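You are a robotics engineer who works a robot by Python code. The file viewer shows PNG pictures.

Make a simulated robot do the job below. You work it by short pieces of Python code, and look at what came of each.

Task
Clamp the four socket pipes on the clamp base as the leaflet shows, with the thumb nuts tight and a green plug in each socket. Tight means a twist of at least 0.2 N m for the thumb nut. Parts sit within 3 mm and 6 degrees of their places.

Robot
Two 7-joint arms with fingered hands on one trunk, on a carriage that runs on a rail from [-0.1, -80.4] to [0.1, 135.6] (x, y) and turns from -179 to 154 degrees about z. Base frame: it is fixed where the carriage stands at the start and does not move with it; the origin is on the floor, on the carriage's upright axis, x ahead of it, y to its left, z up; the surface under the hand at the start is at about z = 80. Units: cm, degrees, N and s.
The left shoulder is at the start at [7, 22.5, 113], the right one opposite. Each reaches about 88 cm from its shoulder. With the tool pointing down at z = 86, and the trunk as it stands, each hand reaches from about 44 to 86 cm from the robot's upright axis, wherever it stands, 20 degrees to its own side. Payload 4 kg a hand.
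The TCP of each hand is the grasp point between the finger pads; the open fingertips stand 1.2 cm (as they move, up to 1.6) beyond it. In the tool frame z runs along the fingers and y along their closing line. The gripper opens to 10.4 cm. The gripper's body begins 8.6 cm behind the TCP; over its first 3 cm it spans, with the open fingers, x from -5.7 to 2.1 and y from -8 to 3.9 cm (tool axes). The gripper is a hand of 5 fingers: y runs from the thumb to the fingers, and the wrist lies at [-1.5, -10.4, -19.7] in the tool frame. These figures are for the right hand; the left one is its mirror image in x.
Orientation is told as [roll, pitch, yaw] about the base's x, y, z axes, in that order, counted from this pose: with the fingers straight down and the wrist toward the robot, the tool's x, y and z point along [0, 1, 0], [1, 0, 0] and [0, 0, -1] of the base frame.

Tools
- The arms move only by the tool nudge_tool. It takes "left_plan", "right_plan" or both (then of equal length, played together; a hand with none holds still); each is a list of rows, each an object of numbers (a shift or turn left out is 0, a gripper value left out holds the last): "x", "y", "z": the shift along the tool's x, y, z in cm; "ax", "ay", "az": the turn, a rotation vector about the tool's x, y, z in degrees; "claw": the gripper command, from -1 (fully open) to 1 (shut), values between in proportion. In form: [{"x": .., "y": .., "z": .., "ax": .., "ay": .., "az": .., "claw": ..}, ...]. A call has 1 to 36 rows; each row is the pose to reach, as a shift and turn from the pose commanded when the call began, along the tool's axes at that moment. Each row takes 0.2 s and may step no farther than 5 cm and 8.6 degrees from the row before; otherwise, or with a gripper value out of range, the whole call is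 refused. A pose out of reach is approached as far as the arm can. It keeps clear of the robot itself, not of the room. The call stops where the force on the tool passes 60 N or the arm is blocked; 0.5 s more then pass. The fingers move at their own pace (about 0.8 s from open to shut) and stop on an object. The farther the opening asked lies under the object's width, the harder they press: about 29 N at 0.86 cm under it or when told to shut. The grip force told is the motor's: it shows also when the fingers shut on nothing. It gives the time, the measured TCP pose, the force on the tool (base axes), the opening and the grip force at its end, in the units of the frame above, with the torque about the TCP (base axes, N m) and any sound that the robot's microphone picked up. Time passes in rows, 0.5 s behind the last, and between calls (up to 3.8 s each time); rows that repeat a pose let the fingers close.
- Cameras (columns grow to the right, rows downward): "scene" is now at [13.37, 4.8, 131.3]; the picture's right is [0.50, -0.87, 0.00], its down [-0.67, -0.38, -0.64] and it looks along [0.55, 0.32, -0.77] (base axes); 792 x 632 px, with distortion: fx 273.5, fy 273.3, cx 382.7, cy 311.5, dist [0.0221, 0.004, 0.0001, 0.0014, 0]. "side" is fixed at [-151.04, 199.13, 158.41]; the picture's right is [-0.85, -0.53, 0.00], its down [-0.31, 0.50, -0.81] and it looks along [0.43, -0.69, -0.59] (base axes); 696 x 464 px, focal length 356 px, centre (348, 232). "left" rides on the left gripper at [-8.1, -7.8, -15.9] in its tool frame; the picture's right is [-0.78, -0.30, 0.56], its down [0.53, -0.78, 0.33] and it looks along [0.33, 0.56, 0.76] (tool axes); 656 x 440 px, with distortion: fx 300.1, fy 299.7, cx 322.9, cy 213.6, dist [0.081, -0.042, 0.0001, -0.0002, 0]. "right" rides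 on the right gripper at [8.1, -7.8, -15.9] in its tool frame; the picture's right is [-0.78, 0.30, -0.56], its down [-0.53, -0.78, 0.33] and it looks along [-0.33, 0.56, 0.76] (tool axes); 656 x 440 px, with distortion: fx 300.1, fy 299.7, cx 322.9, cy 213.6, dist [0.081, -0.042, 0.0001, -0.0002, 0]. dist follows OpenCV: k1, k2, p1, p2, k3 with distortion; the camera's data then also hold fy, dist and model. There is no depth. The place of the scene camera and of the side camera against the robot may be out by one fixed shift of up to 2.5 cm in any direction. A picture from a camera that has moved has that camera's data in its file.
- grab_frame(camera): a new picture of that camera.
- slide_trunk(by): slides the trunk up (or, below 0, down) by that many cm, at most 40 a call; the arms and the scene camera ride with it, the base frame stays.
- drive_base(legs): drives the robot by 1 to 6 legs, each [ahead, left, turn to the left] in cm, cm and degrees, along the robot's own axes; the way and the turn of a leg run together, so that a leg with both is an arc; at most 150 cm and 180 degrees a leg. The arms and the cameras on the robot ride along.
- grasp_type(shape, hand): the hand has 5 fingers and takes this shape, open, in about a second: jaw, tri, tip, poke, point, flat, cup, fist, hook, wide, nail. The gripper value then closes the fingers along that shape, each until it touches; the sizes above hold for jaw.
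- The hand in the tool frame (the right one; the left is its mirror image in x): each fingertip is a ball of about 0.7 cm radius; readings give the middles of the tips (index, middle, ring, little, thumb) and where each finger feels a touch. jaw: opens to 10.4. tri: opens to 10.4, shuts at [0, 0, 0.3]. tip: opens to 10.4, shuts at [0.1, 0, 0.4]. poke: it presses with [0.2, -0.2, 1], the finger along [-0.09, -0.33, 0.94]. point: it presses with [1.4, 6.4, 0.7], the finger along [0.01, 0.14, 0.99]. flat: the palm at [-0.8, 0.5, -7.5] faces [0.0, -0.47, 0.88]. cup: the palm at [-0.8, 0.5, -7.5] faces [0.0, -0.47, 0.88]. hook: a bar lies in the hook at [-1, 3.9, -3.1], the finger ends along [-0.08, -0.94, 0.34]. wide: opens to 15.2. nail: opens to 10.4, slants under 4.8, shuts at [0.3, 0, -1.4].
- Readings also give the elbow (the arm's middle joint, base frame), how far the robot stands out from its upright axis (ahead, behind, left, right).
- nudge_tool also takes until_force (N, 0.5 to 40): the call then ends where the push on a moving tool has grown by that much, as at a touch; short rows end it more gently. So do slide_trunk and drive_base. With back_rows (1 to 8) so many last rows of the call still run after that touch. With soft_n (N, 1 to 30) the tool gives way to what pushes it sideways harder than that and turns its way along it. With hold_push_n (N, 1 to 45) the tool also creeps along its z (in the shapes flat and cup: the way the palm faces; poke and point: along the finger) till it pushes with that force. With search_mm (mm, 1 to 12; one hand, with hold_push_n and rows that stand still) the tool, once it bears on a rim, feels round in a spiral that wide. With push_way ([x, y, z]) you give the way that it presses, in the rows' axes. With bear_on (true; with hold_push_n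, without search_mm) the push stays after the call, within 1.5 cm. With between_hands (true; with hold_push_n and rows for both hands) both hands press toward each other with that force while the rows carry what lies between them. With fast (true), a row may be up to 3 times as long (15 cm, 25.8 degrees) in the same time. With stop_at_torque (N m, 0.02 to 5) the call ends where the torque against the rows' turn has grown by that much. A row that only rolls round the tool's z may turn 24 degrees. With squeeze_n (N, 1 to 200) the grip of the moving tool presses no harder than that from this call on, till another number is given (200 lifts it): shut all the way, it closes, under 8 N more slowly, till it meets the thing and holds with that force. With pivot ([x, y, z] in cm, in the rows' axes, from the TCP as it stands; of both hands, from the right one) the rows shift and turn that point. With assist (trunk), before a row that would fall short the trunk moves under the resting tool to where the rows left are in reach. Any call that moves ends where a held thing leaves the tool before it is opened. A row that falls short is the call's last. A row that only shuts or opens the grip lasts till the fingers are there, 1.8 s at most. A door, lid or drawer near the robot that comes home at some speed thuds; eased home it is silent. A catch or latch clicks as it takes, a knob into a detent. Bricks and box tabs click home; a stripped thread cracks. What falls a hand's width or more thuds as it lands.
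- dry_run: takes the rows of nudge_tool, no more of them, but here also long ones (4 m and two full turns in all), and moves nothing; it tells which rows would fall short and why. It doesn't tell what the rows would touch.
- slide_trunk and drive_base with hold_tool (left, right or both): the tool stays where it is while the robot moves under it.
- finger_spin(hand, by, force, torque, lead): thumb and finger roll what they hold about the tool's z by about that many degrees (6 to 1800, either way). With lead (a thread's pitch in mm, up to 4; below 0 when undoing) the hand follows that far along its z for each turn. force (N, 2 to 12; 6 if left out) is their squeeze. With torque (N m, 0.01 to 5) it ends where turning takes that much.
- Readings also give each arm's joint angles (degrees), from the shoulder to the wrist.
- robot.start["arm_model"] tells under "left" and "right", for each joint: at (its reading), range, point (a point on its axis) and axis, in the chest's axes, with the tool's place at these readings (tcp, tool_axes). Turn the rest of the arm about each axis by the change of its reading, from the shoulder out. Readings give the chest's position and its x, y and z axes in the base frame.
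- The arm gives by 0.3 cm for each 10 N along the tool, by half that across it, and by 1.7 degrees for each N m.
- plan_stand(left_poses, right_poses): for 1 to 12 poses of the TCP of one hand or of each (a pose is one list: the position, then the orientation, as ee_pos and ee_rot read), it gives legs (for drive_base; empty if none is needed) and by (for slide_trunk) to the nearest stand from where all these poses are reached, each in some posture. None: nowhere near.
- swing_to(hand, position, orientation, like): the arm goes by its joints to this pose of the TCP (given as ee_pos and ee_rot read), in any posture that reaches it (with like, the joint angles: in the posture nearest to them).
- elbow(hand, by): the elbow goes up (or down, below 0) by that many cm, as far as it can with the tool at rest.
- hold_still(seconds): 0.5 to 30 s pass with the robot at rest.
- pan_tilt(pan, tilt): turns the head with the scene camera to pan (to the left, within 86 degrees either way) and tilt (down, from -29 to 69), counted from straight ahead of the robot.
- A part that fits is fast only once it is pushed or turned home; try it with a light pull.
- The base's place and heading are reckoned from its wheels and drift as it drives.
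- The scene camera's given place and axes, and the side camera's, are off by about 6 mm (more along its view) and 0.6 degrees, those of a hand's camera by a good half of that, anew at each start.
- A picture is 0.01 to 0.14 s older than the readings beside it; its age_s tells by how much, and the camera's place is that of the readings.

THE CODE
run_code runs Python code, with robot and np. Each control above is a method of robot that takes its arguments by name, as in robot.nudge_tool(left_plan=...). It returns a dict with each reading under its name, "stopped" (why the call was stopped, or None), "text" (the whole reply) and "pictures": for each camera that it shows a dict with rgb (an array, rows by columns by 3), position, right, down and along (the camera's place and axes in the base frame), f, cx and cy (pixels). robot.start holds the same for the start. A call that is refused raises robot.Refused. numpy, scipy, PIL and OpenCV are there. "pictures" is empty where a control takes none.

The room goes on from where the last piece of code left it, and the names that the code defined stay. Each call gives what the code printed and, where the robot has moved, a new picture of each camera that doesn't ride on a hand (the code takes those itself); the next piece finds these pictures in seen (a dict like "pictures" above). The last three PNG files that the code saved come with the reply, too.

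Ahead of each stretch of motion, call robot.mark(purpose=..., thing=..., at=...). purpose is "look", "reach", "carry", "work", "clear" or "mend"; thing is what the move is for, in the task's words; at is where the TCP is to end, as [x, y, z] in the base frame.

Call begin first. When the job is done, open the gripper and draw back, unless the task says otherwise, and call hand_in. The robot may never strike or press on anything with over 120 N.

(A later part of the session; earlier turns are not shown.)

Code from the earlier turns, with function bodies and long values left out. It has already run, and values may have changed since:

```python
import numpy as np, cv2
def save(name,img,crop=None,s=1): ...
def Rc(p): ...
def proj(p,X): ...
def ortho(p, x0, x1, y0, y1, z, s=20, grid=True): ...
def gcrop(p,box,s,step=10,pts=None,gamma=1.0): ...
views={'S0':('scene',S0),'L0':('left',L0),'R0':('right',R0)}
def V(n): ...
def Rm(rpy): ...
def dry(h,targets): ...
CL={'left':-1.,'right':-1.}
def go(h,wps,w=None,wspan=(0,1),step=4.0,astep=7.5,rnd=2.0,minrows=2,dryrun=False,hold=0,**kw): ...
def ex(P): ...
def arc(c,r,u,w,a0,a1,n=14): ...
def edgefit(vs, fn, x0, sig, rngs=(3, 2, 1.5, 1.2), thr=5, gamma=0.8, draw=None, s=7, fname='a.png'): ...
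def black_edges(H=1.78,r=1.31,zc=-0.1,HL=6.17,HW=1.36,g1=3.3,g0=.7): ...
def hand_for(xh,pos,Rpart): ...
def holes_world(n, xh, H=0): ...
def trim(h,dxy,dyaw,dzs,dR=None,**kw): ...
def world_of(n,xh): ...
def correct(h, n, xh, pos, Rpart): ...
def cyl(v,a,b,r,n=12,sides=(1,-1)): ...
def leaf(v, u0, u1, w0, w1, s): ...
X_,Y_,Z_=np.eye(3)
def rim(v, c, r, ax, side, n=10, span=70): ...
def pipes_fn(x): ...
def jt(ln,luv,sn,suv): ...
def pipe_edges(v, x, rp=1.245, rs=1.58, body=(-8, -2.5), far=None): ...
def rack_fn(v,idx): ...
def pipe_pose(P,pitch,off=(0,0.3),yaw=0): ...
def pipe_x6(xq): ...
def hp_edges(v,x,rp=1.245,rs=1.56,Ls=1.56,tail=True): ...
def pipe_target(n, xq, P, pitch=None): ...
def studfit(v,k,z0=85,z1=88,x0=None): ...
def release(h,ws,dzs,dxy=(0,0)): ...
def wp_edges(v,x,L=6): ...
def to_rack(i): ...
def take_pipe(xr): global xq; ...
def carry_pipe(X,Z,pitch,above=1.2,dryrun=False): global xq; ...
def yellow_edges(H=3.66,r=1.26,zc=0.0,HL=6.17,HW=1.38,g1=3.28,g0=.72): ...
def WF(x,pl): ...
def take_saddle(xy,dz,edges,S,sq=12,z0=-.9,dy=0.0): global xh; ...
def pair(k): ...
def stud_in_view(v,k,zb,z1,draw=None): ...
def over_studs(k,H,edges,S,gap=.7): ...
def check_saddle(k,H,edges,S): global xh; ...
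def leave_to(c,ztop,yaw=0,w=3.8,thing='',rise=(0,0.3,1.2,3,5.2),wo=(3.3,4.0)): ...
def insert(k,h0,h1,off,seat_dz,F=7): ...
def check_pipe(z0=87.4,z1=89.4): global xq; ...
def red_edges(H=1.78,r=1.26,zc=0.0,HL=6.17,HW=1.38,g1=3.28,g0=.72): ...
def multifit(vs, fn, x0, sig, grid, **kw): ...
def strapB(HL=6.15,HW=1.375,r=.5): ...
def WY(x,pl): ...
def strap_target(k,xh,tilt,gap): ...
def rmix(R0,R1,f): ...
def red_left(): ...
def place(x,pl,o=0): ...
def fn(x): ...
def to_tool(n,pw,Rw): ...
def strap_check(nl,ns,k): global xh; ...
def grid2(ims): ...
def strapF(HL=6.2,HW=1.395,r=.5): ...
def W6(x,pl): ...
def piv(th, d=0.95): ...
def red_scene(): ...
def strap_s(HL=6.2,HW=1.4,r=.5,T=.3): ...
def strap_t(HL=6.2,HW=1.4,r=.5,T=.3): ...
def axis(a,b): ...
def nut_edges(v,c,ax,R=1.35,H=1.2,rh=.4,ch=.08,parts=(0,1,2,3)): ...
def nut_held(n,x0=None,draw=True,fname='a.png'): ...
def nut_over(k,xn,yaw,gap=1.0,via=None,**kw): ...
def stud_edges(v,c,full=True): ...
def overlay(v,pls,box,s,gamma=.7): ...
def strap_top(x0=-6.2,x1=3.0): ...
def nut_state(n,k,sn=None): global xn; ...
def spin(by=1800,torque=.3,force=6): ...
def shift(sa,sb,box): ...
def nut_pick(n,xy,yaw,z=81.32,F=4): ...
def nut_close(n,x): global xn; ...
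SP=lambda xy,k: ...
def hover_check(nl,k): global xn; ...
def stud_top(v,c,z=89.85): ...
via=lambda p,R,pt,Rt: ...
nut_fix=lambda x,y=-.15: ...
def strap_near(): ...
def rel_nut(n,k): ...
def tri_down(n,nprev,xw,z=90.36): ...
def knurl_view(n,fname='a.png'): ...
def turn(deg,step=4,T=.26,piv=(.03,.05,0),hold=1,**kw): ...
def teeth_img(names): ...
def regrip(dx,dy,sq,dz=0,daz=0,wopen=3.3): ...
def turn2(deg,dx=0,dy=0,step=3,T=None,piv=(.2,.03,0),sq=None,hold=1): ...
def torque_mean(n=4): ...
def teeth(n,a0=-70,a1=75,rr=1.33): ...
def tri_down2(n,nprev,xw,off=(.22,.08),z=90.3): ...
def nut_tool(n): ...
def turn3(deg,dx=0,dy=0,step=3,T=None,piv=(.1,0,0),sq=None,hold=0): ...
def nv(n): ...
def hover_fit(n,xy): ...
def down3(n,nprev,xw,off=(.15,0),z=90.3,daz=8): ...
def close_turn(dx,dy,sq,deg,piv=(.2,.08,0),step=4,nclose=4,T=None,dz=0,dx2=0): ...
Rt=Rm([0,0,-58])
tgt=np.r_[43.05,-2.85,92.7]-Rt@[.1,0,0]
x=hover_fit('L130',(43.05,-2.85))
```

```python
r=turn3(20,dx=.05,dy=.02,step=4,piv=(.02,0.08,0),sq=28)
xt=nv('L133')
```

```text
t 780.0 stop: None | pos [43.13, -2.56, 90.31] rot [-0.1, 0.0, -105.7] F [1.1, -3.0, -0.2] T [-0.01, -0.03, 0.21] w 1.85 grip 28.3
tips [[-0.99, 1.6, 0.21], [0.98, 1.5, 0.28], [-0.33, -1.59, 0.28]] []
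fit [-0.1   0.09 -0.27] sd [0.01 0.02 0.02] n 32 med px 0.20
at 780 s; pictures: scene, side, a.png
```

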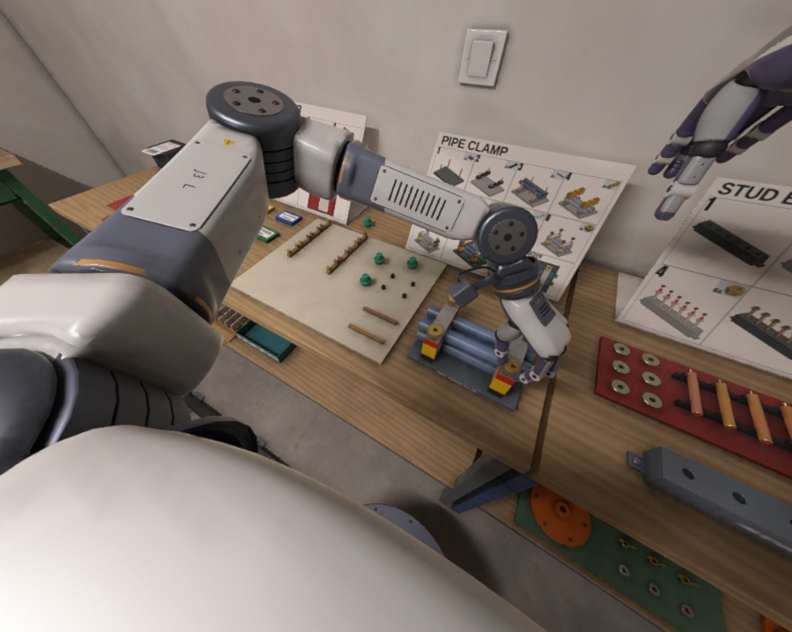

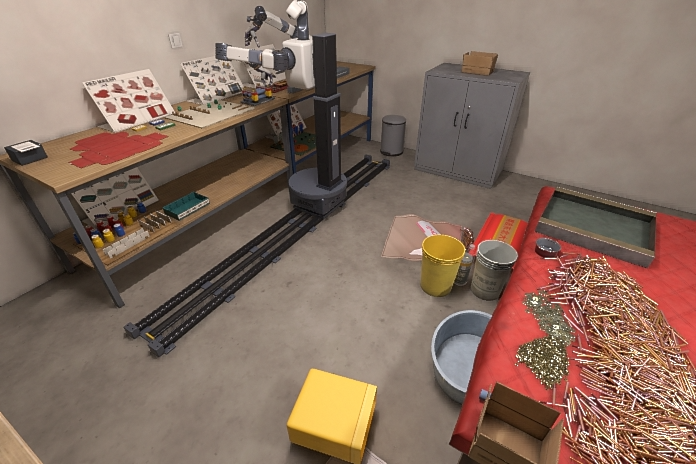

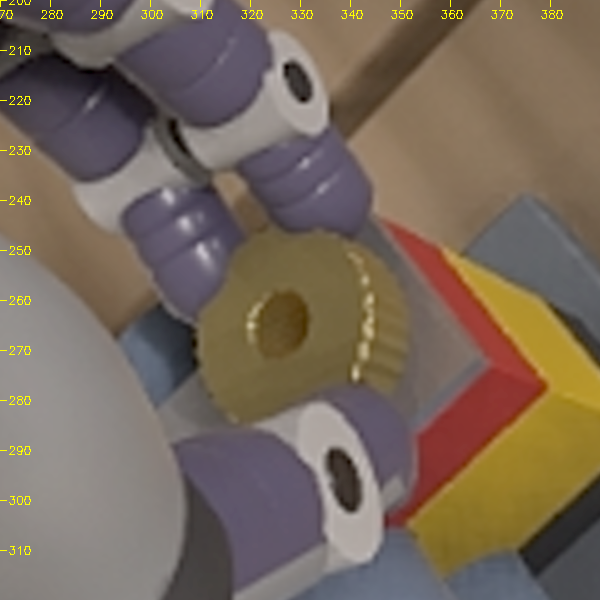

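```python
r=turn3(18,dx=0,dy=.02,step=3.6,piv=(-.03,0.09,0),sq=29,hold=1)
xt=nv('L134')
```

```text
t 781.3 stop: None | pos [43.15, -2.59, 90.33] rot [0.1, -0.2, -123.5] F [-0.3, -0.1, -1.1] T [0.01, -0.01, 0.24] w 1.86 grip 29.1
tips [[-0.99, 1.6, 0.21], [0.98, 1.5, 0.28], [-0.24, -1.61, 0.16]] []
fit [-0.11  0.08 -0.27] sd [0.01 0.01 0.02] n 31 med px 0.18
at 781 s; pictures: scene, side, a.png
```

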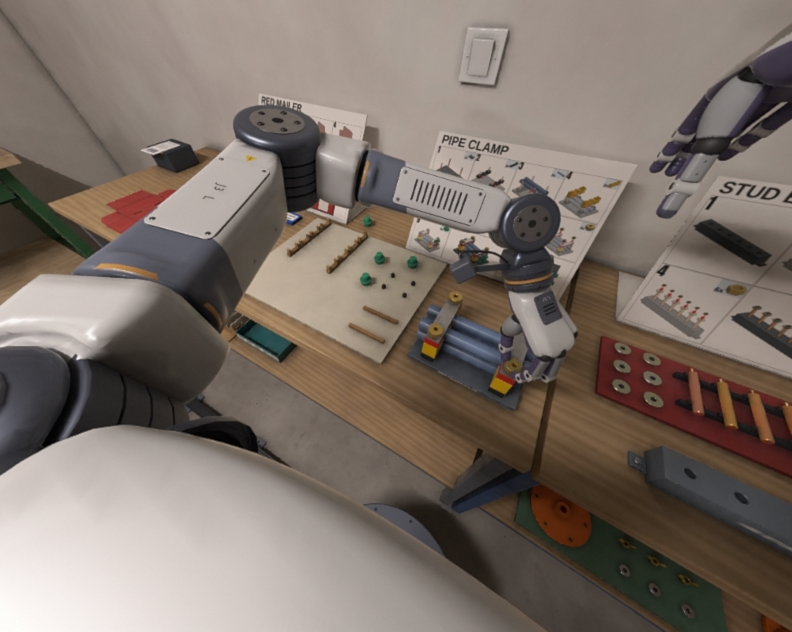

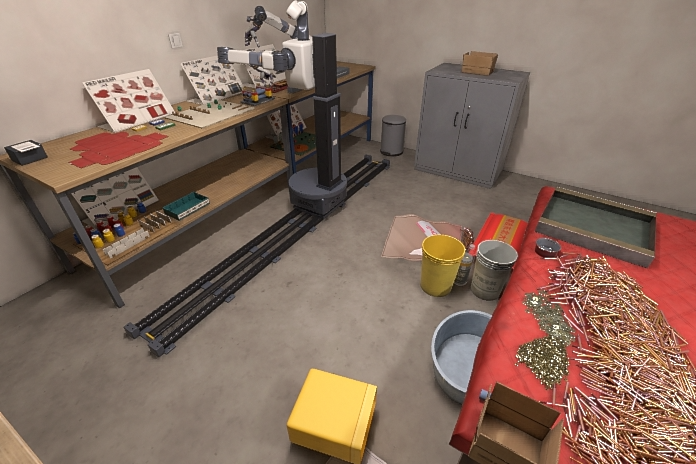

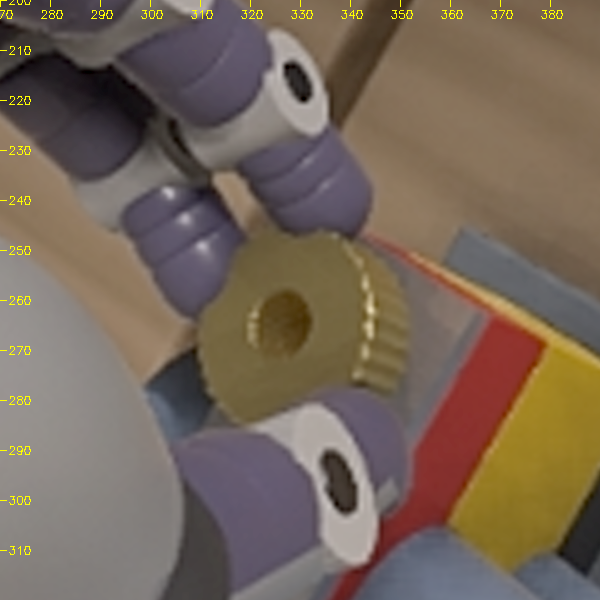

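```python
r=turn3(12,dx=0,dy=.02,step=4,piv=(-.05,0.09,0),hold=0)
torque_mean(2)
xt=nv('L135'); teeth_img(['L131','L132','L133','L134','L135'])
```

```text
t 782.4 stop: None | pos [43.12, -2.58, 90.34] rot [-0.1, -0.3, -135.3] F [-0.4, -2.3, 0.5] T [-0.02, 0.0, 0.26] w 1.89 grip 29.1
tips [[-0.71, 1.61, 0.33], [0.94, 1.61, 0.31], [-0.11, -1.61, 0.19]] []
Tz [0.26, 0.3] mean 0.280 F [-1.3 -1.4  0.1] tips [[-0.71, 1.61, 0.33], [0.93, 1.64, 0.24], [-0.11, -1.61, 0.19]] 29.1
fit [-0.04  0.07 -0.27] sd [0.02 0.02 0.02] n 32 med px 0.23
fit [ 0.06  0.06 -0.28] sd [0.01 0.01 0.02] n 34 med px 0.19
L131 teeth 31 407
fit [-0.06  0.07 -0.27] sd [0.01 0.01 0.02] n 33 med px 0.21
L132 teeth 28 415
fit [-0.1   0.09 -0.27] sd [0.01 0.02 0.02] n 32 med px 0.20
L133 teeth 33 672
fit [-0.11  0.08 -0.27] sd [0.01 0.01 0.02] n 31 med px 0.18
L134 teeth 33 1086
fit [-0.04  0.07 -0.27] sd [0.02 0.02 0.02] n 32 med px 0.23
L135 teeth 32 1301
at 783 s; pictures: scene, side, a.png
```

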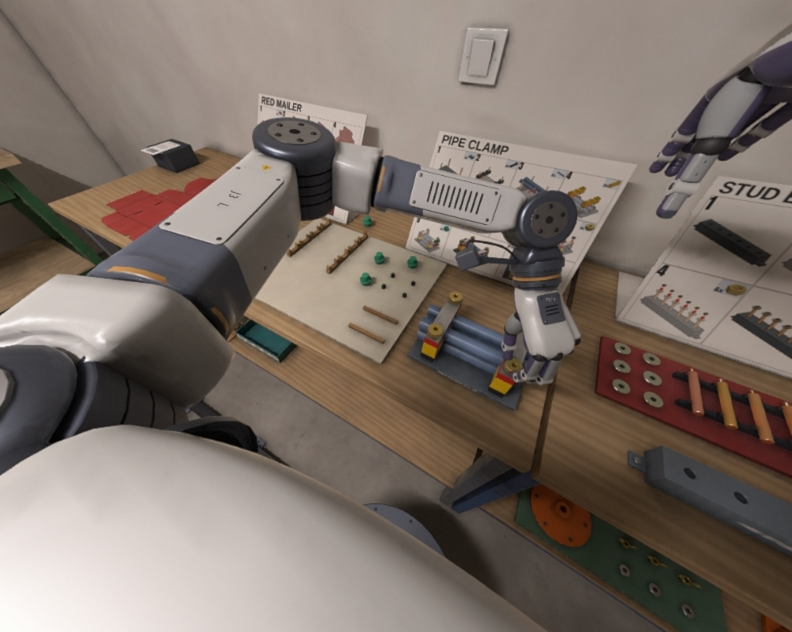

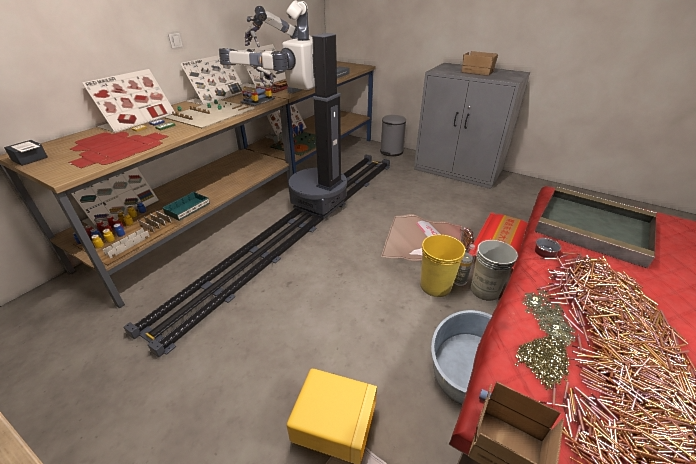

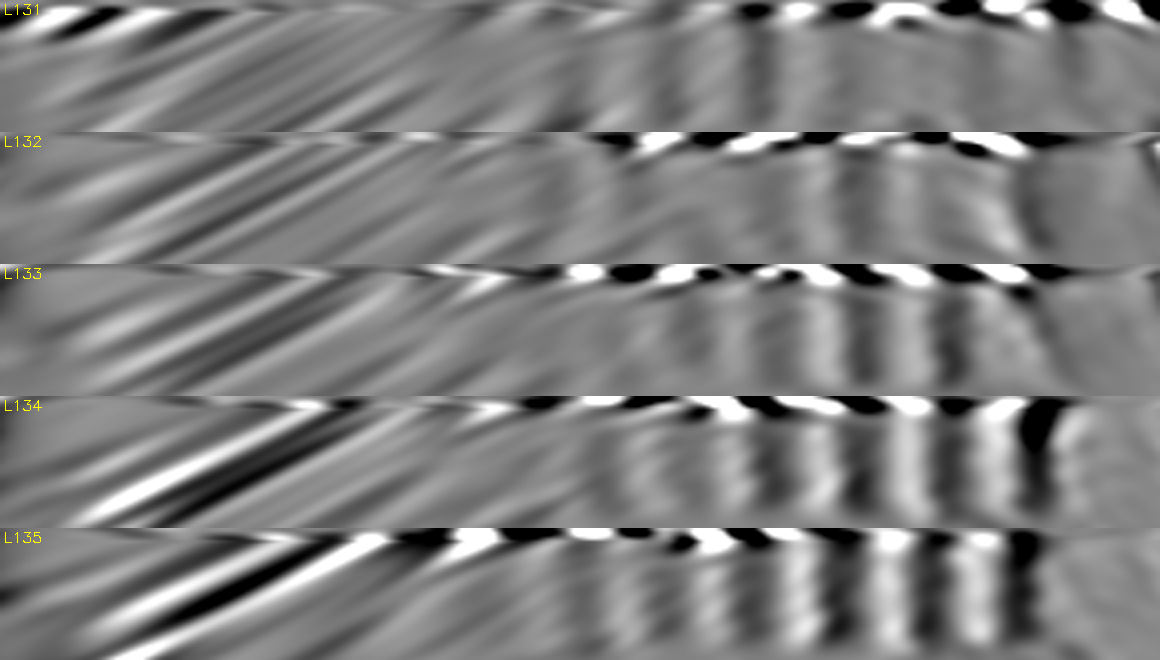

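```python
robot.mark(purpose='clear',thing='thumb nut (near right)',at=[43.1,-2.6,93])
CL['left']=1
r=release('left',[3.2,4.2,4.2,4.2],[0,.2,1.2,2.6])
robot.mark(purpose='reach',thing='thumb nut (near left)',at=[43.2,11.25,90.35])
Rt=Rm([0,0,-70]); tgt=np.r_[43.2,11.25,92.7]-Rt@[.1,0,0]
r=go('left',[[43.1,4.3,93.8,0,0,-102],[*tgt,0,0,-70]],w=4.2,hold=1)
x=hover_fit('L136',(43.2,11.25))
```

```text
t 785.3 stop: None | pos [43.16, -2.58, 93.18] rot [-0.1, -0.2, -136.0] F [0.4, -0.3, -0.3] T [-0.03, 0.02, 0.01] w 4.17 grip 0.1
t 788.0 stop: None | pos [42.9, 10.95, 92.59] rot [0.0, 0.1, -70.1] F [-0.4, -0.9, -0.6] T [-0.02, -0.01, 0.0] w 4.17 grip 0.0
[42.92 10.85 92.7 ] [  0.09  -0.01 -70.12] [113.1, 53.6, -120.5, 125.5, 97.1, -36.0, -4.0] [-0.05, -0.1, 114.14]
fit [43.3  11.23 90.54] sd [0.02 0.01 0.03] n 55 med px 0.10
in tool [ 0.48 -0.23  2.16]
at 788 s; pictures: scene, side, a.png
```

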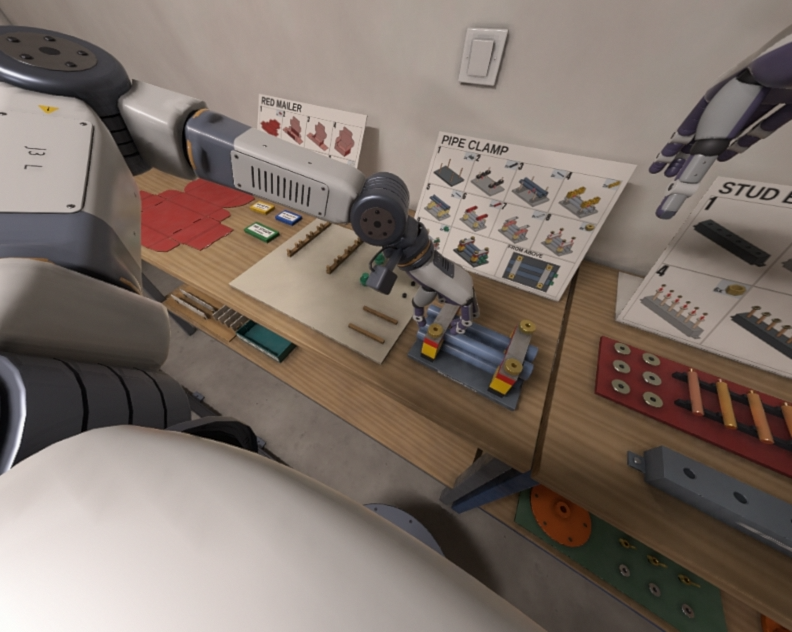

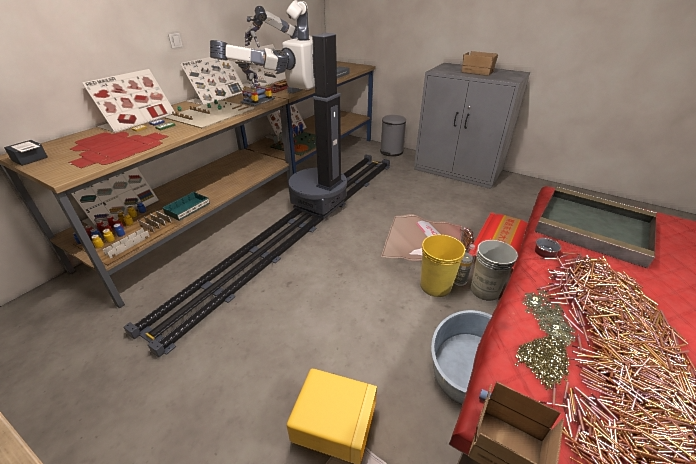

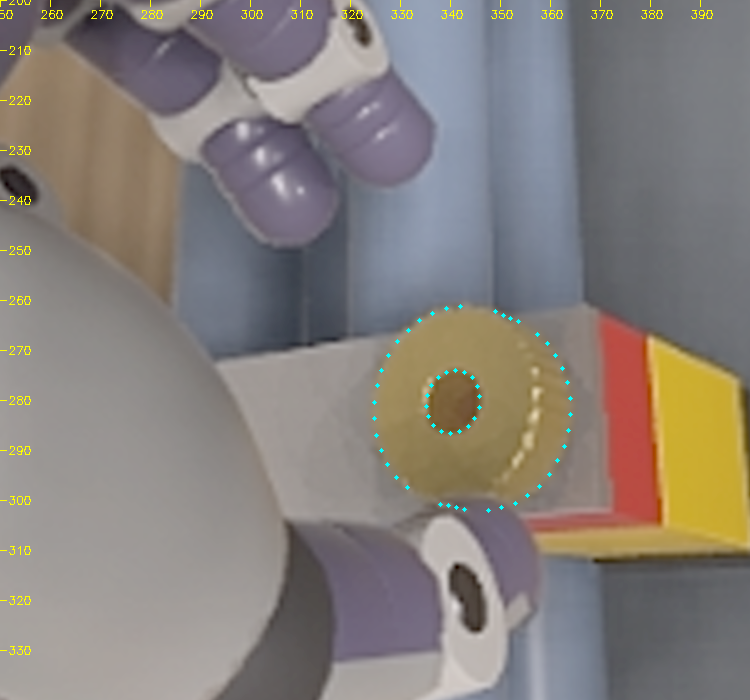

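```python
xt=down3('L137','L136',x,off=(.1,.0),z=90.42)
```

```text
t 789.4 stop: None | pos [43.05, 11.42, 90.23] rot [0.2, 0.0, -78.0] F [0.0, -0.3, -0.1] T [-0.01, -0.04, 0.01] w 3.82 grip 0.1
None
[43.04 11.46 90.22] [  0.17   0.1  -78.05]
fit [ 0.14  0.18 -0.27] sd [0.01 0.01 0.02] n 34 med px 0.14
at 789 s; pictures: scene, side, a.png
```

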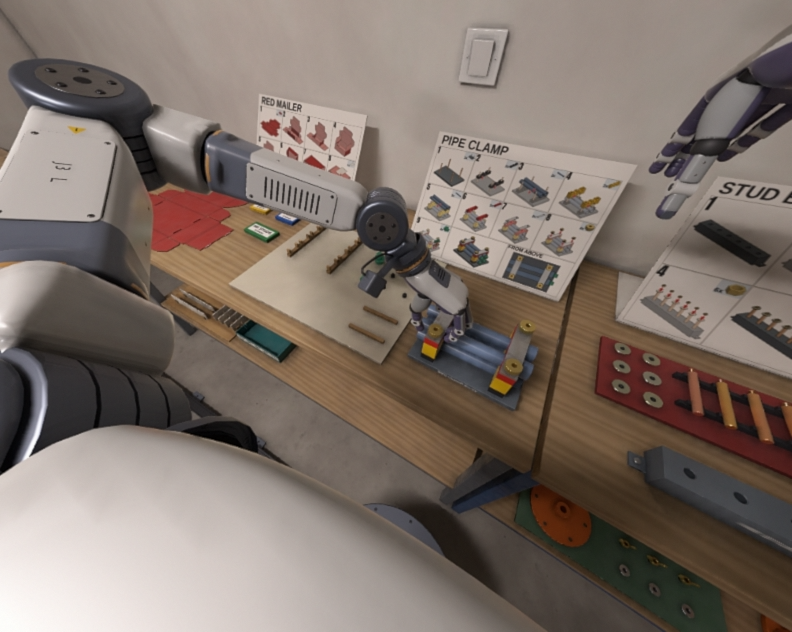

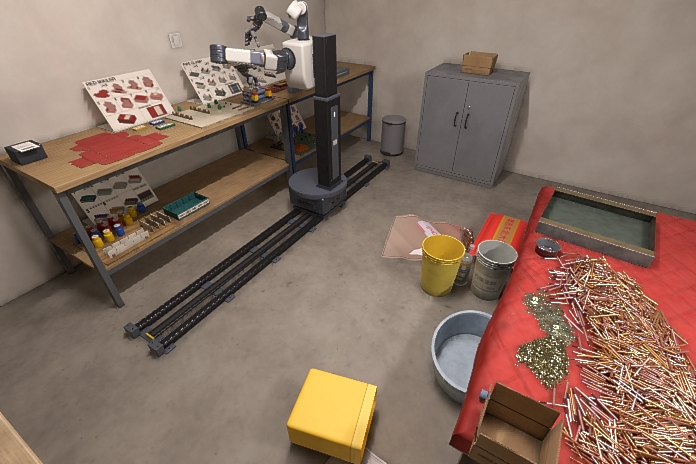

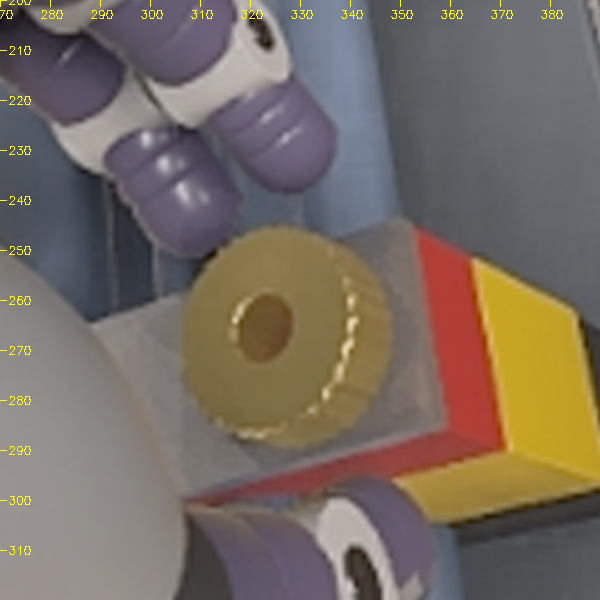

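```python
robot.mark(purpose='work',thing='thumb nut (near left)',at=[43.1,11.35,90.35])
r=close_turn(.03,.07,25,20,piv=(.08,0.08,0),step=4,dz=-.13,dx2=.06)
xt=nv('L138')
```

```text
t 792.9 stop: None | pos [43.19, 11.36, 90.39] rot [-0.1, 0.3, -97.6] F [-2.5, -3.0, 0.0] T [-0.04, 0.0, 0.17] w 1.7 grip 25.0
tips [[-0.88, 1.51, 0.37], [0.88, 1.52, 0.49], [-0.52, -1.69, 0.17]] touch [[-0.62, 1.2, 0.38], [0.73, 1.23, 0.35], [-0.24, -1.25, 0.24]]
fit [-0.03 -0.02 -0.27] sd [0.02 0.02 0.02] n 33 med px 0.21
at 793 s; pictures: scene, side, a.png
```

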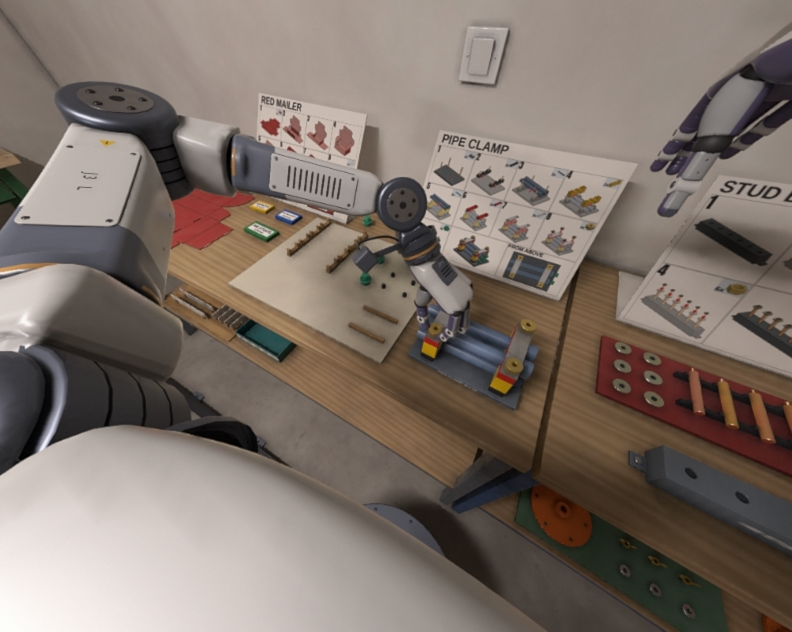

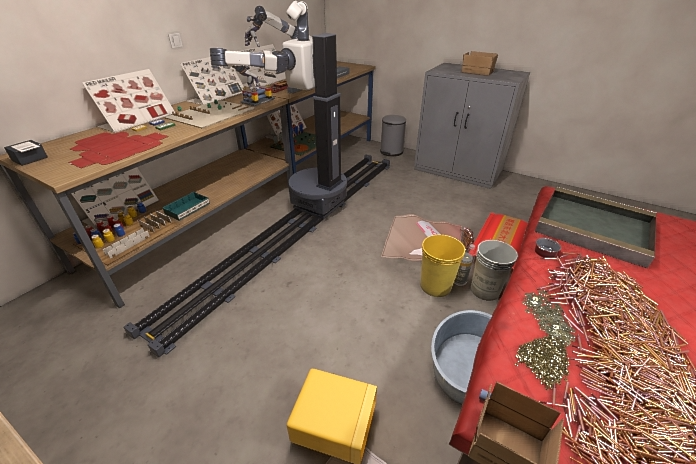

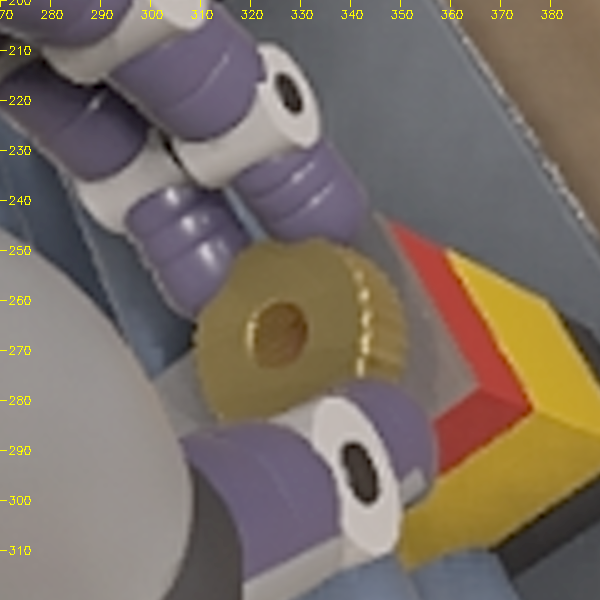

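```python
r=turn3(8,dx=.1,dy=-.04,step=4,piv=(-.02,0.0,0),sq=29)
xt=nv('L139'); teeth_img(['L137','L138','L139'])
```

```text
t 793.8 stop: None | pos [43.25, 11.41, 90.56] rot [-0.3, 0.0, -105.9] F [-1.9, -2.7, 0.1] T [-0.02, 0.02, 0.21] w 1.63 grip 29.2
tips [[-0.87, 1.57, 0.37], [0.88, 1.52, 0.49], [-0.2, -1.68, 0.22]] []
fit [-0.16  0.05 -0.26] sd [0.02 0.01 0.02] n 34 med px 0.17
fit [ 0.14  0.18 -0.27] sd [0.01 0.01 0.02] n 34 med px 0.14
L137 teeth 30 403
fit [-0.03 -0.02 -0.27] sd [0.02 0.02 0.02] n 33 med px 0.21
L138 teeth 31 594
fit [-0.16  0.05 -0.26] sd [0.02 0.01 0.02] n 34 med px 0.17
L139 teeth 31 729
at 794 s; pictures: scene, side, a.png
```

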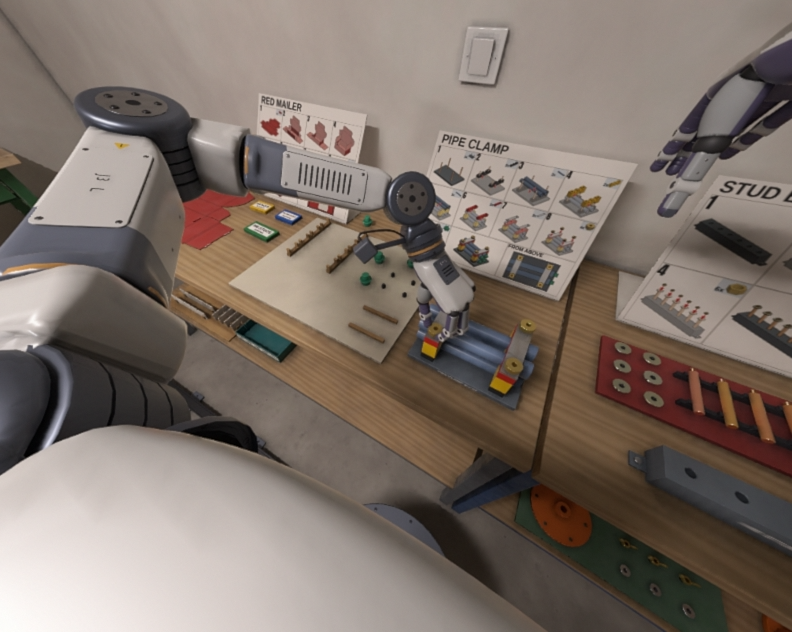

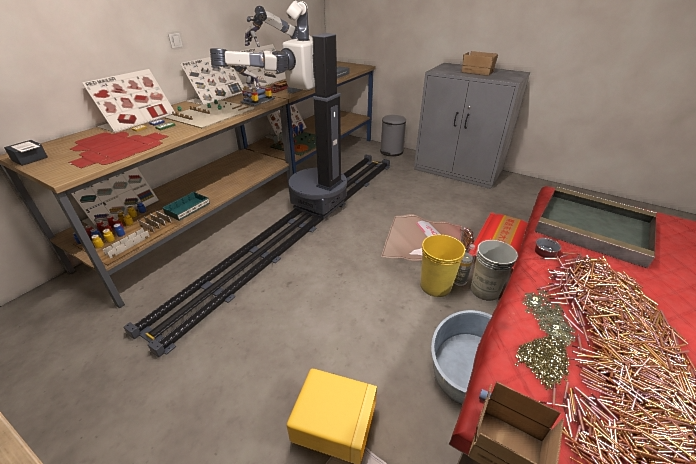

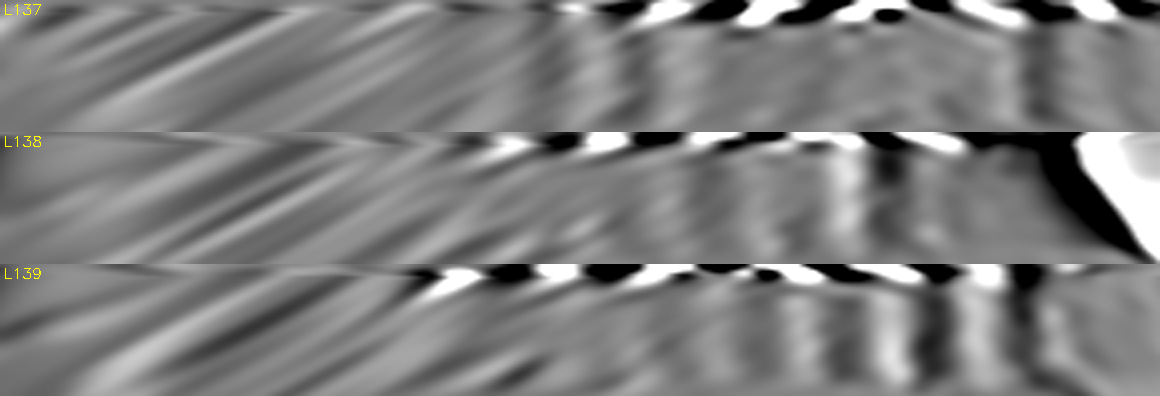

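```python
r=turn3(14,dx=0,dy=-.02,step=3.5,piv=(-.08,0.05,0),hold=1)
xt=nv('L140'); teeth_img(['L138','L139','L140'])
```

```text
t 795.1 stop: None | pos [43.26, 11.38, 90.54] rot [-0.2, -0.1, -119.4] F [-2.1, -3.0, -0.6] T [-0.04, 0.0, 0.31] w 1.6 grip 29.0
tips [[-0.87, 1.57, 0.37], [0.88, 1.52, 0.49], [-0.11, -1.62, 0.17]] []
fit [-0.15  0.07 -0.26] sd [0.01 0.01 0.02] n 34 med px 0.17
fit [-0.03 -0.02 -0.27] sd [0.02 0.02 0.02] n 33 med px 0.21
L138 teeth 31 594
fit [-0.16  0.05 -0.26] sd [0.02 0.01 0.02] n 34 med px 0.17
L139 teeth 31 729
fit [-0.15  0.07 -0.26] sd [0.01 0.01 0.02] n 34 med px 0.17
L140 teeth 32 1005
at 795 s; pictures: scene, side, a.png
```

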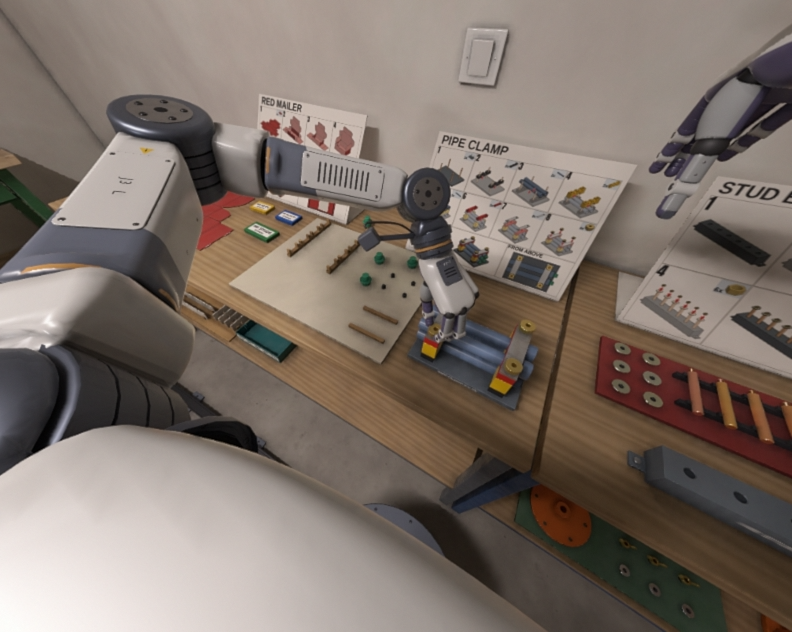

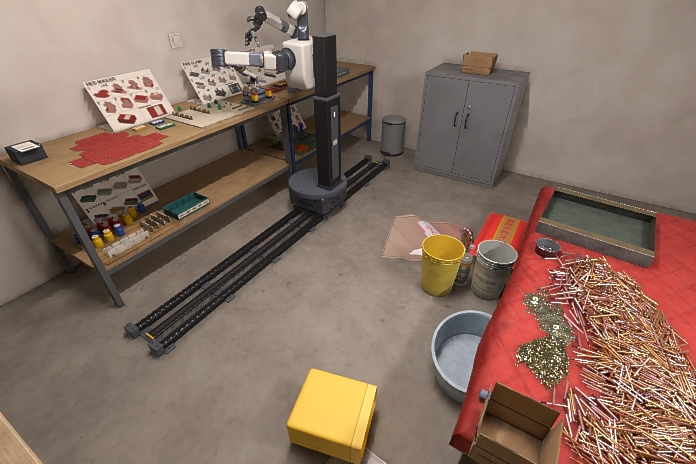

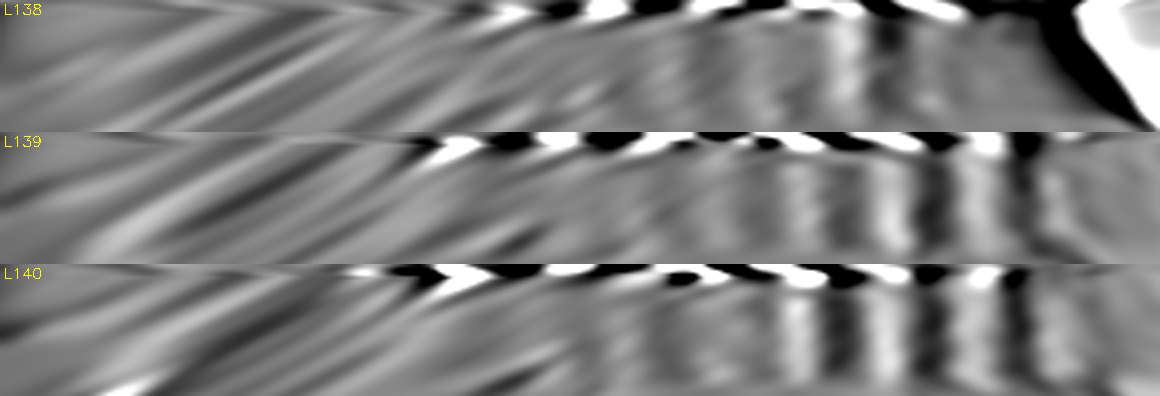

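```python
PL0={'pN':(54.8,34.2,83.8),'pM':(63.9,35.4,83.8),'pR':(66.5,27,83.8),'pF':(78.5,48.8,83.0)}
cands={}
for n,(cam,p) in views.items():
    if cam not in('left','right'): continue
    v=V(n)
    for k,P in PL0.items():
        Xc=(np.array(P)-v['position'])@Rc(v).T
        if Xc[2]<3: continue
        u=proj(v,P)[0]
        if abs(Xc[0]/Xc[2])<1.1 and abs(Xc[1]/Xc[2])<.8 and 15<u[0]<640 and 15<u[1]<425:
            c=v['rgb'][int(u[1])+2,int(u[0])].astype(int)
            if c[1]>c[0]+20: cands.setdefault(k,[]).append((round(float(np.linalg.norm(Xc)),1),n,u.round(),round(float(np.degrees(np.arcsin((v['position'][2]-P[2])/np.linalg.norm(Xc)))))))
for k in cands: print(k,sorted(cands[k],key=lambda t:t[0])[:12])
ims=[]
for k in PL0:
    row_=[]
    for d,n,u,el in sorted(cands.get(k,[]),key=lambda t:t[0])[:5]:
        im=gcrop(V(n),(u[0]-40,u[1]-30,u[0]+40,u[1]+50),3.5,step=0,gamma=.7); cv2.putText(im,k+' '+n,(3,14),0,.5,(255,255,0),1); row_.append(im)
    while len(row_)<5: row_.append(np.zeros((280,280,3),np.uint8))
    ims.append(np.hstack(row_))
save('a.png',np.vstack(ims))
```

```text
pN [(19.2, 'L17', array([620.,  99.]), 49), (21.1, 'L47', array([189., 383.]), 35), (21.2, 'L48', array([190., 382.]), 36), (21.4, 'L46', array([194., 381.]), 36), (21.9, 'L16', array([608., 138.]), 60), (25.5, 'L49', array([270., 372.]), 48), (26.1, 'L45', array([276., 373.]), 48), (29.1, 'L106', array([619.,  63.]), 50), (29.1, 'L107', array([622.,  59.]), 50), (42.0, 'L11', array([186., 107.]), 20), (43.6, 'L10', array([215., 133.]), 25), (50.4, 'L0', array([459., 263.]), 74)]
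pM [(17.9, 'L26', array([600., 110.]), 43), (21.0, 'Lr2', array([613., 170.]), 51), (21.0, 'L27', array([613., 170.]), 51), (23.6, 'Lr1', array([544., 118.]), 41), (24.7, 'L17', array([478.,  43.]), 36), (26.1, 'L16', array([482.,  64.]), 47), (27.9, 'L70', array([ 66., 205.]), 35), (35.8, 'L69', array([ 87., 226.]), 25), (45.8, 'L11', array([141., 159.]), 18), (53.7, 'L0', array([422., 219.]), 65)]
pR [(27.7, 'L70', array([181., 142.]), 36), (33.5, 'L68', array([157., 157.]), 27), (33.7, 'L69', array([155., 155.]), 26), (36.5, 'L117', array([204., 423.]), 37), (37.2, 'L116', array([202., 390.]), 37), (53.7, 'L11', array([132., 129.]), 16), (54.8, 'L0', array([461., 180.]), 62), (55.0, 'L10', array([160., 150.]), 20)]
pF [(25.7, 'L30', array([330., 179.]), 31), (27.8, 'Lr3', array([354., 209.]), 38), (27.8, 'L29', array([354., 209.]), 38), (29.6, 'L26', array([323., 149.]), 26), (31.6, 'Lr2', array([348., 175.]), 33), (31.6, 'L27', array([348., 175.]), 33), (35.5, 'Lr1', array([337., 147.]), 28), (37.2, 'L17', array([294.,  89.]), 24), (37.5, 'L16', array([294.,  87.]), 32), (44.2, 'L47', array([101., 213.]), 17), (44.3, 'L48', array([100., 212.]), 17), (44.4, 'L46', array([103., 213.]), 18)]
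at 795 s; pictures: a.png
```

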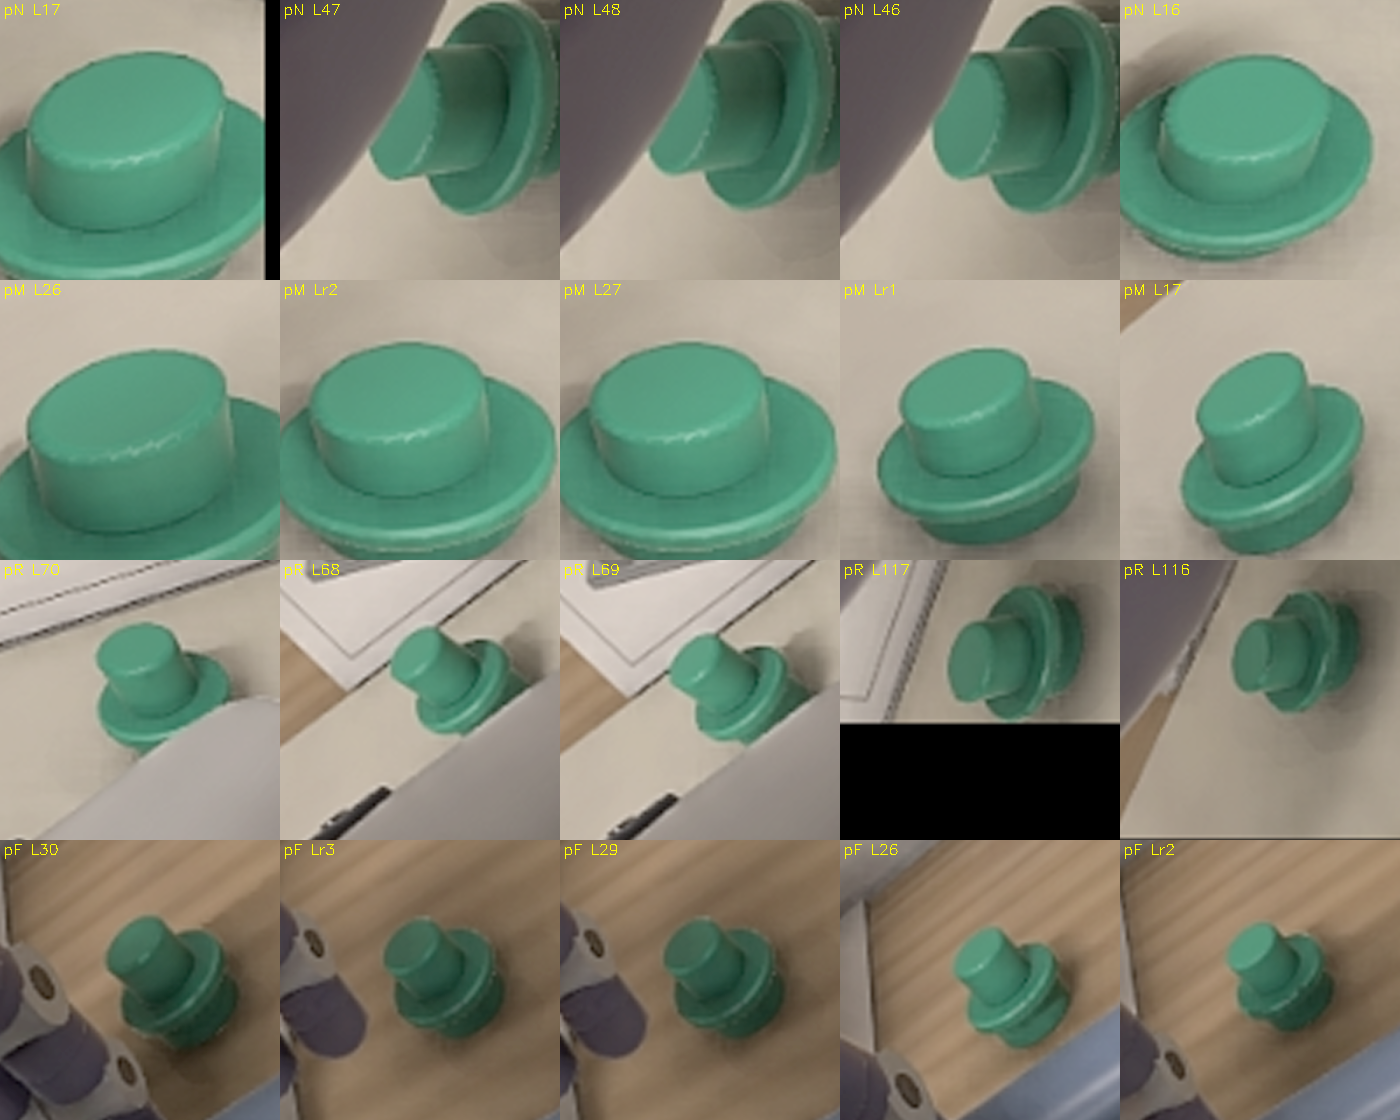

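```python
def plug_edges(v,c,ax,D,parts=range(9)):
    # c: middle of the knob's end; ax: from shank to knob
    rk,hk,rf,tf,rs,H=D; c=np.array(c,float); ax=np.array(ax,float); ch=.04
    E=[[rim(v,c-ax*ch,rk-ch*.5,ax,-1,14,75)],            #0 knob far rim
       cyl(v,c-ax*.2,c-ax*(hk-.1),rk,5),                   #1 knob sides
       [rim(v,c-ax*hk,rk,ax,1,12,65)],                     #2 knob foot
       [arc_side(v,c-ax*(hk+ch),rf-ch*.5,ax,s) for s in(1,-1)],  #3 flange top rim, sides
       [rim(v,c-ax*(hk+tf-ch),rf-ch*.5,ax,1,14,75)],       #4 flange low rim
       [rim(v,c-ax*(H-ch),rs-ch*.5,ax,1,12,60)],           #5 shank end
       cyl(v,c-ax*(H-.45),c-ax*(H-.12),rs,3),[],[]]
    return [q for i in parts for q in E[i]]
def arc_side(v,c,r,ax,s,a0=95,a1=125,n=6):
    e=np.array(v['position'])-c; e-=ax*(e@ax); e/=np.linalg.norm(e); w=np.cross(ax,e)
    return arc(c,r,e,s*w,a0,a1,n)
D0=[.9,1.2,1.55,.35,1.24,2.75]
def pfit(ns,P,zb,D0,free=True,parts=(0,1,2,3,4,5),**kw):
    vs=[V(n) for n in ns]
    def fn(x):
        D=x[2:8] if free else D0
        off=x[8:].reshape(-1,2) if free else x[2:].reshape(-1,2)
        return [plug_edges(v,np.r_[x[:2]+o,zb+D[5]],Z_,D,parts) for v,o in zip(vs,off)]
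    x0=np.r_[P[:2],D0 if free else [],np.zeros(2*len(vs))]; sig=np.r_[.5,.5,[.15]*6 if free else [],[.12]*(2*len(vs))]
    # per view start
    offs=[]
    for v in vs:
        y=multifit([v],lambda y:[plug_edges(v,np.r_[y,zb+D0[5]],Z_,D0,parts)],P[:2],[.3,.3],[(0,np.arange(-.8,.81,.1)),(1,np.arange(-.8,.81,.1))]); offs.append(y)
    m=np.mean(offs,0); x0[:2]=m; x0[-2*len(vs):]=(np.array(offs)-m).ravel()
    return edgefit(vs,fn,x0,sig,rngs=(3,2,1.5,1.2),**kw)
xM=pfit(['Lr1','L17','L16','L70','L27'],PL0['pM'],81.1,D0,draw=True,s=3,fname='a.png')
xF=pfit(['L30','L29','L26','L27'],PL0['pF'],80.25,D0,draw=True,s=4,fname='b.png')
```

```text
fit [64.08 35.6 ] sd [0.01 0.01] n 49 med px 0.22
fit [63.69 35.7 ] sd [0.01 0.01] n 56 med px 0.47
fit [63.93 35.66] sd [0.01 0.01] n 66 med px 0.29
fit [63.86 35.68] sd [0.01 0.01] n 47 med px 0.27
fit [63.92 35.73] sd [0.01 0.01] n 50 med px 0.30
fit [63.92 35.69  0.9   1.4   1.55  0.12  1.25  2.86  0.05 -0.05 -0.13 -0.03
 -0.08  0.01  0.05  0.04  0.03  0.01] sd [0.1  0.06 0.   0.01 0.01 0.01 0.02 0.02 0.09 0.06 0.09 0.06 0.09 0.06
 0.09 0.06 0.09 0.06] n 330 med px 0.13
fit [78.86 49.01] sd [0.01 0.01] n 54 med px 0.20
fit [78.55 49.06] sd [0.02 0.01] n 69 med px 0.44
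fit [78.14 48.86] sd [0.02 0.01] n 66 med px 0.39
fit [78.87 49.12] sd [0.02 0.01] n 65 med px 0.25
fit [78.47 48.97  0.88  1.41  1.51  0.15  1.19  2.92  0.14 -0.04  0.02  0.06
 -0.34 -0.13  0.16  0.1 ] sd [0.17 0.06 0.01 0.02 0.01 0.02 0.04 0.03 0.17 0.06 0.17 0.06 0.17 0.06
 0.17 0.06] n 284 med px 0.13
at 795 s; pictures: a.png, b.png
```

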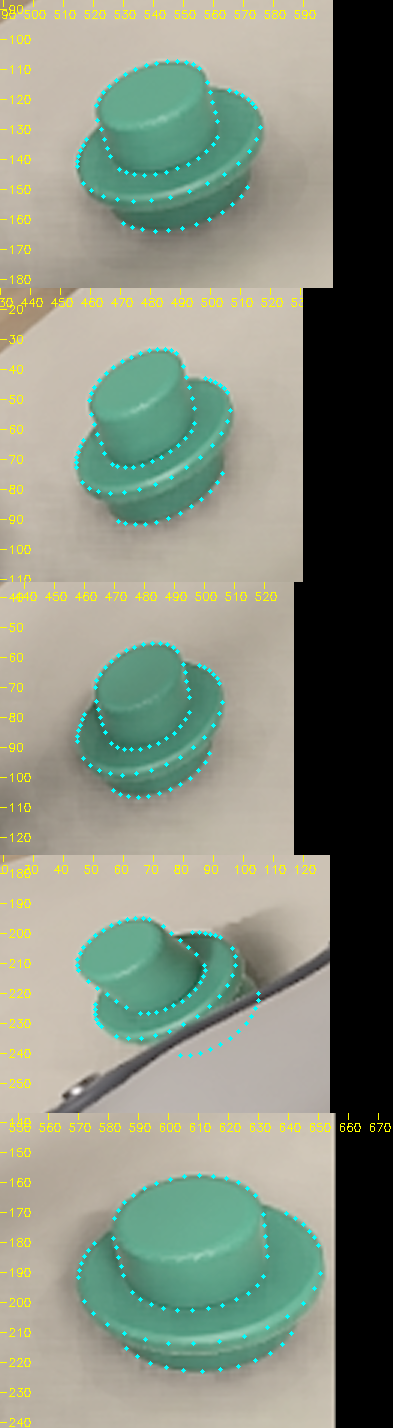

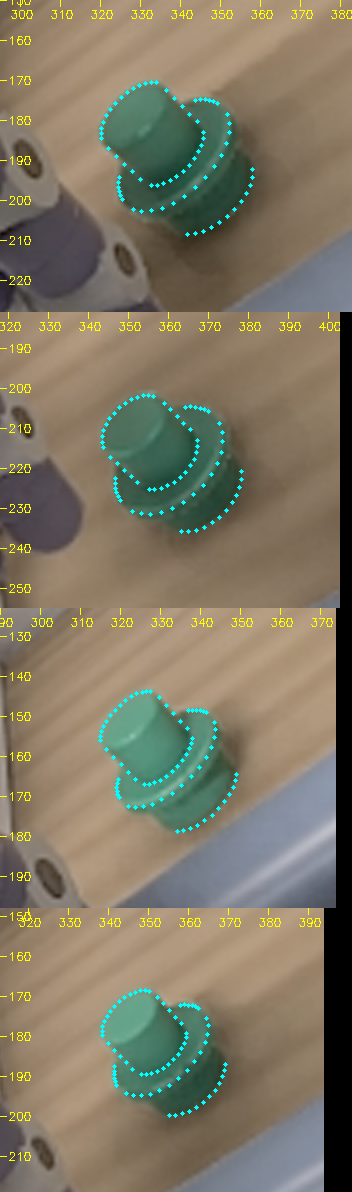

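```python
PD=[.9,1.4,1.55,.32,1.24,2.9]
xN=pfit(['L107','L49','L45','L16'],PL0['pN'],81.1,PD,free=False,draw=True,s=3,fname='a.png')
xR=pfit(['L70','L117','L116','L0'],PL0['pR'],81.1,PD,free=False,draw=True,s=3,fname='b.png')
s=V('S107')
save('c.png',np.hstack([ortho(s,30,88,10,66,81.1,12),ortho(s,30,88,-45,10,81.1,12)]))
```

```text
fit [54.88 34.27] sd [0.01 0.01] n 59 med px 0.24
fit [54.72 34.51] sd [0.01 0.01] n 46 med px 0.19
fit [54.81 34.41] sd [0.01 0.01] n 42 med px 0.23
fit [54.82 34.42] sd [0. 0.] n 66 med px 0.17
fit [54.81 34.4   0.07 -0.13 -0.09  0.11  0.01  0.01  0.02  0.02] sd [0.06 0.06 0.06 0.06 0.06 0.06 0.06 0.06 0.06 0.06] n 213 med px 0.20
fit [66.9  26.99] sd [0.01 0.01] n 52 med px 0.15
fit [66.77 26.98] sd [0.01 0.01] n 62 med px 0.24
fit [66.84 26.9 ] sd [0.01 0.01] n 68 med px 0.20
fit [67.49 26.85] sd [0.02 0.02] n 44 med px 0.21
fit [67.   26.94 -0.1   0.05 -0.23  0.04 -0.16 -0.04  0.49 -0.05] sd [0.06 0.06 0.06 0.06 0.06 0.06 0.06 0.06 0.06 0.06] n 232 med px 0.21
at 795 s; pictures: a.png, b.png, c.png
```

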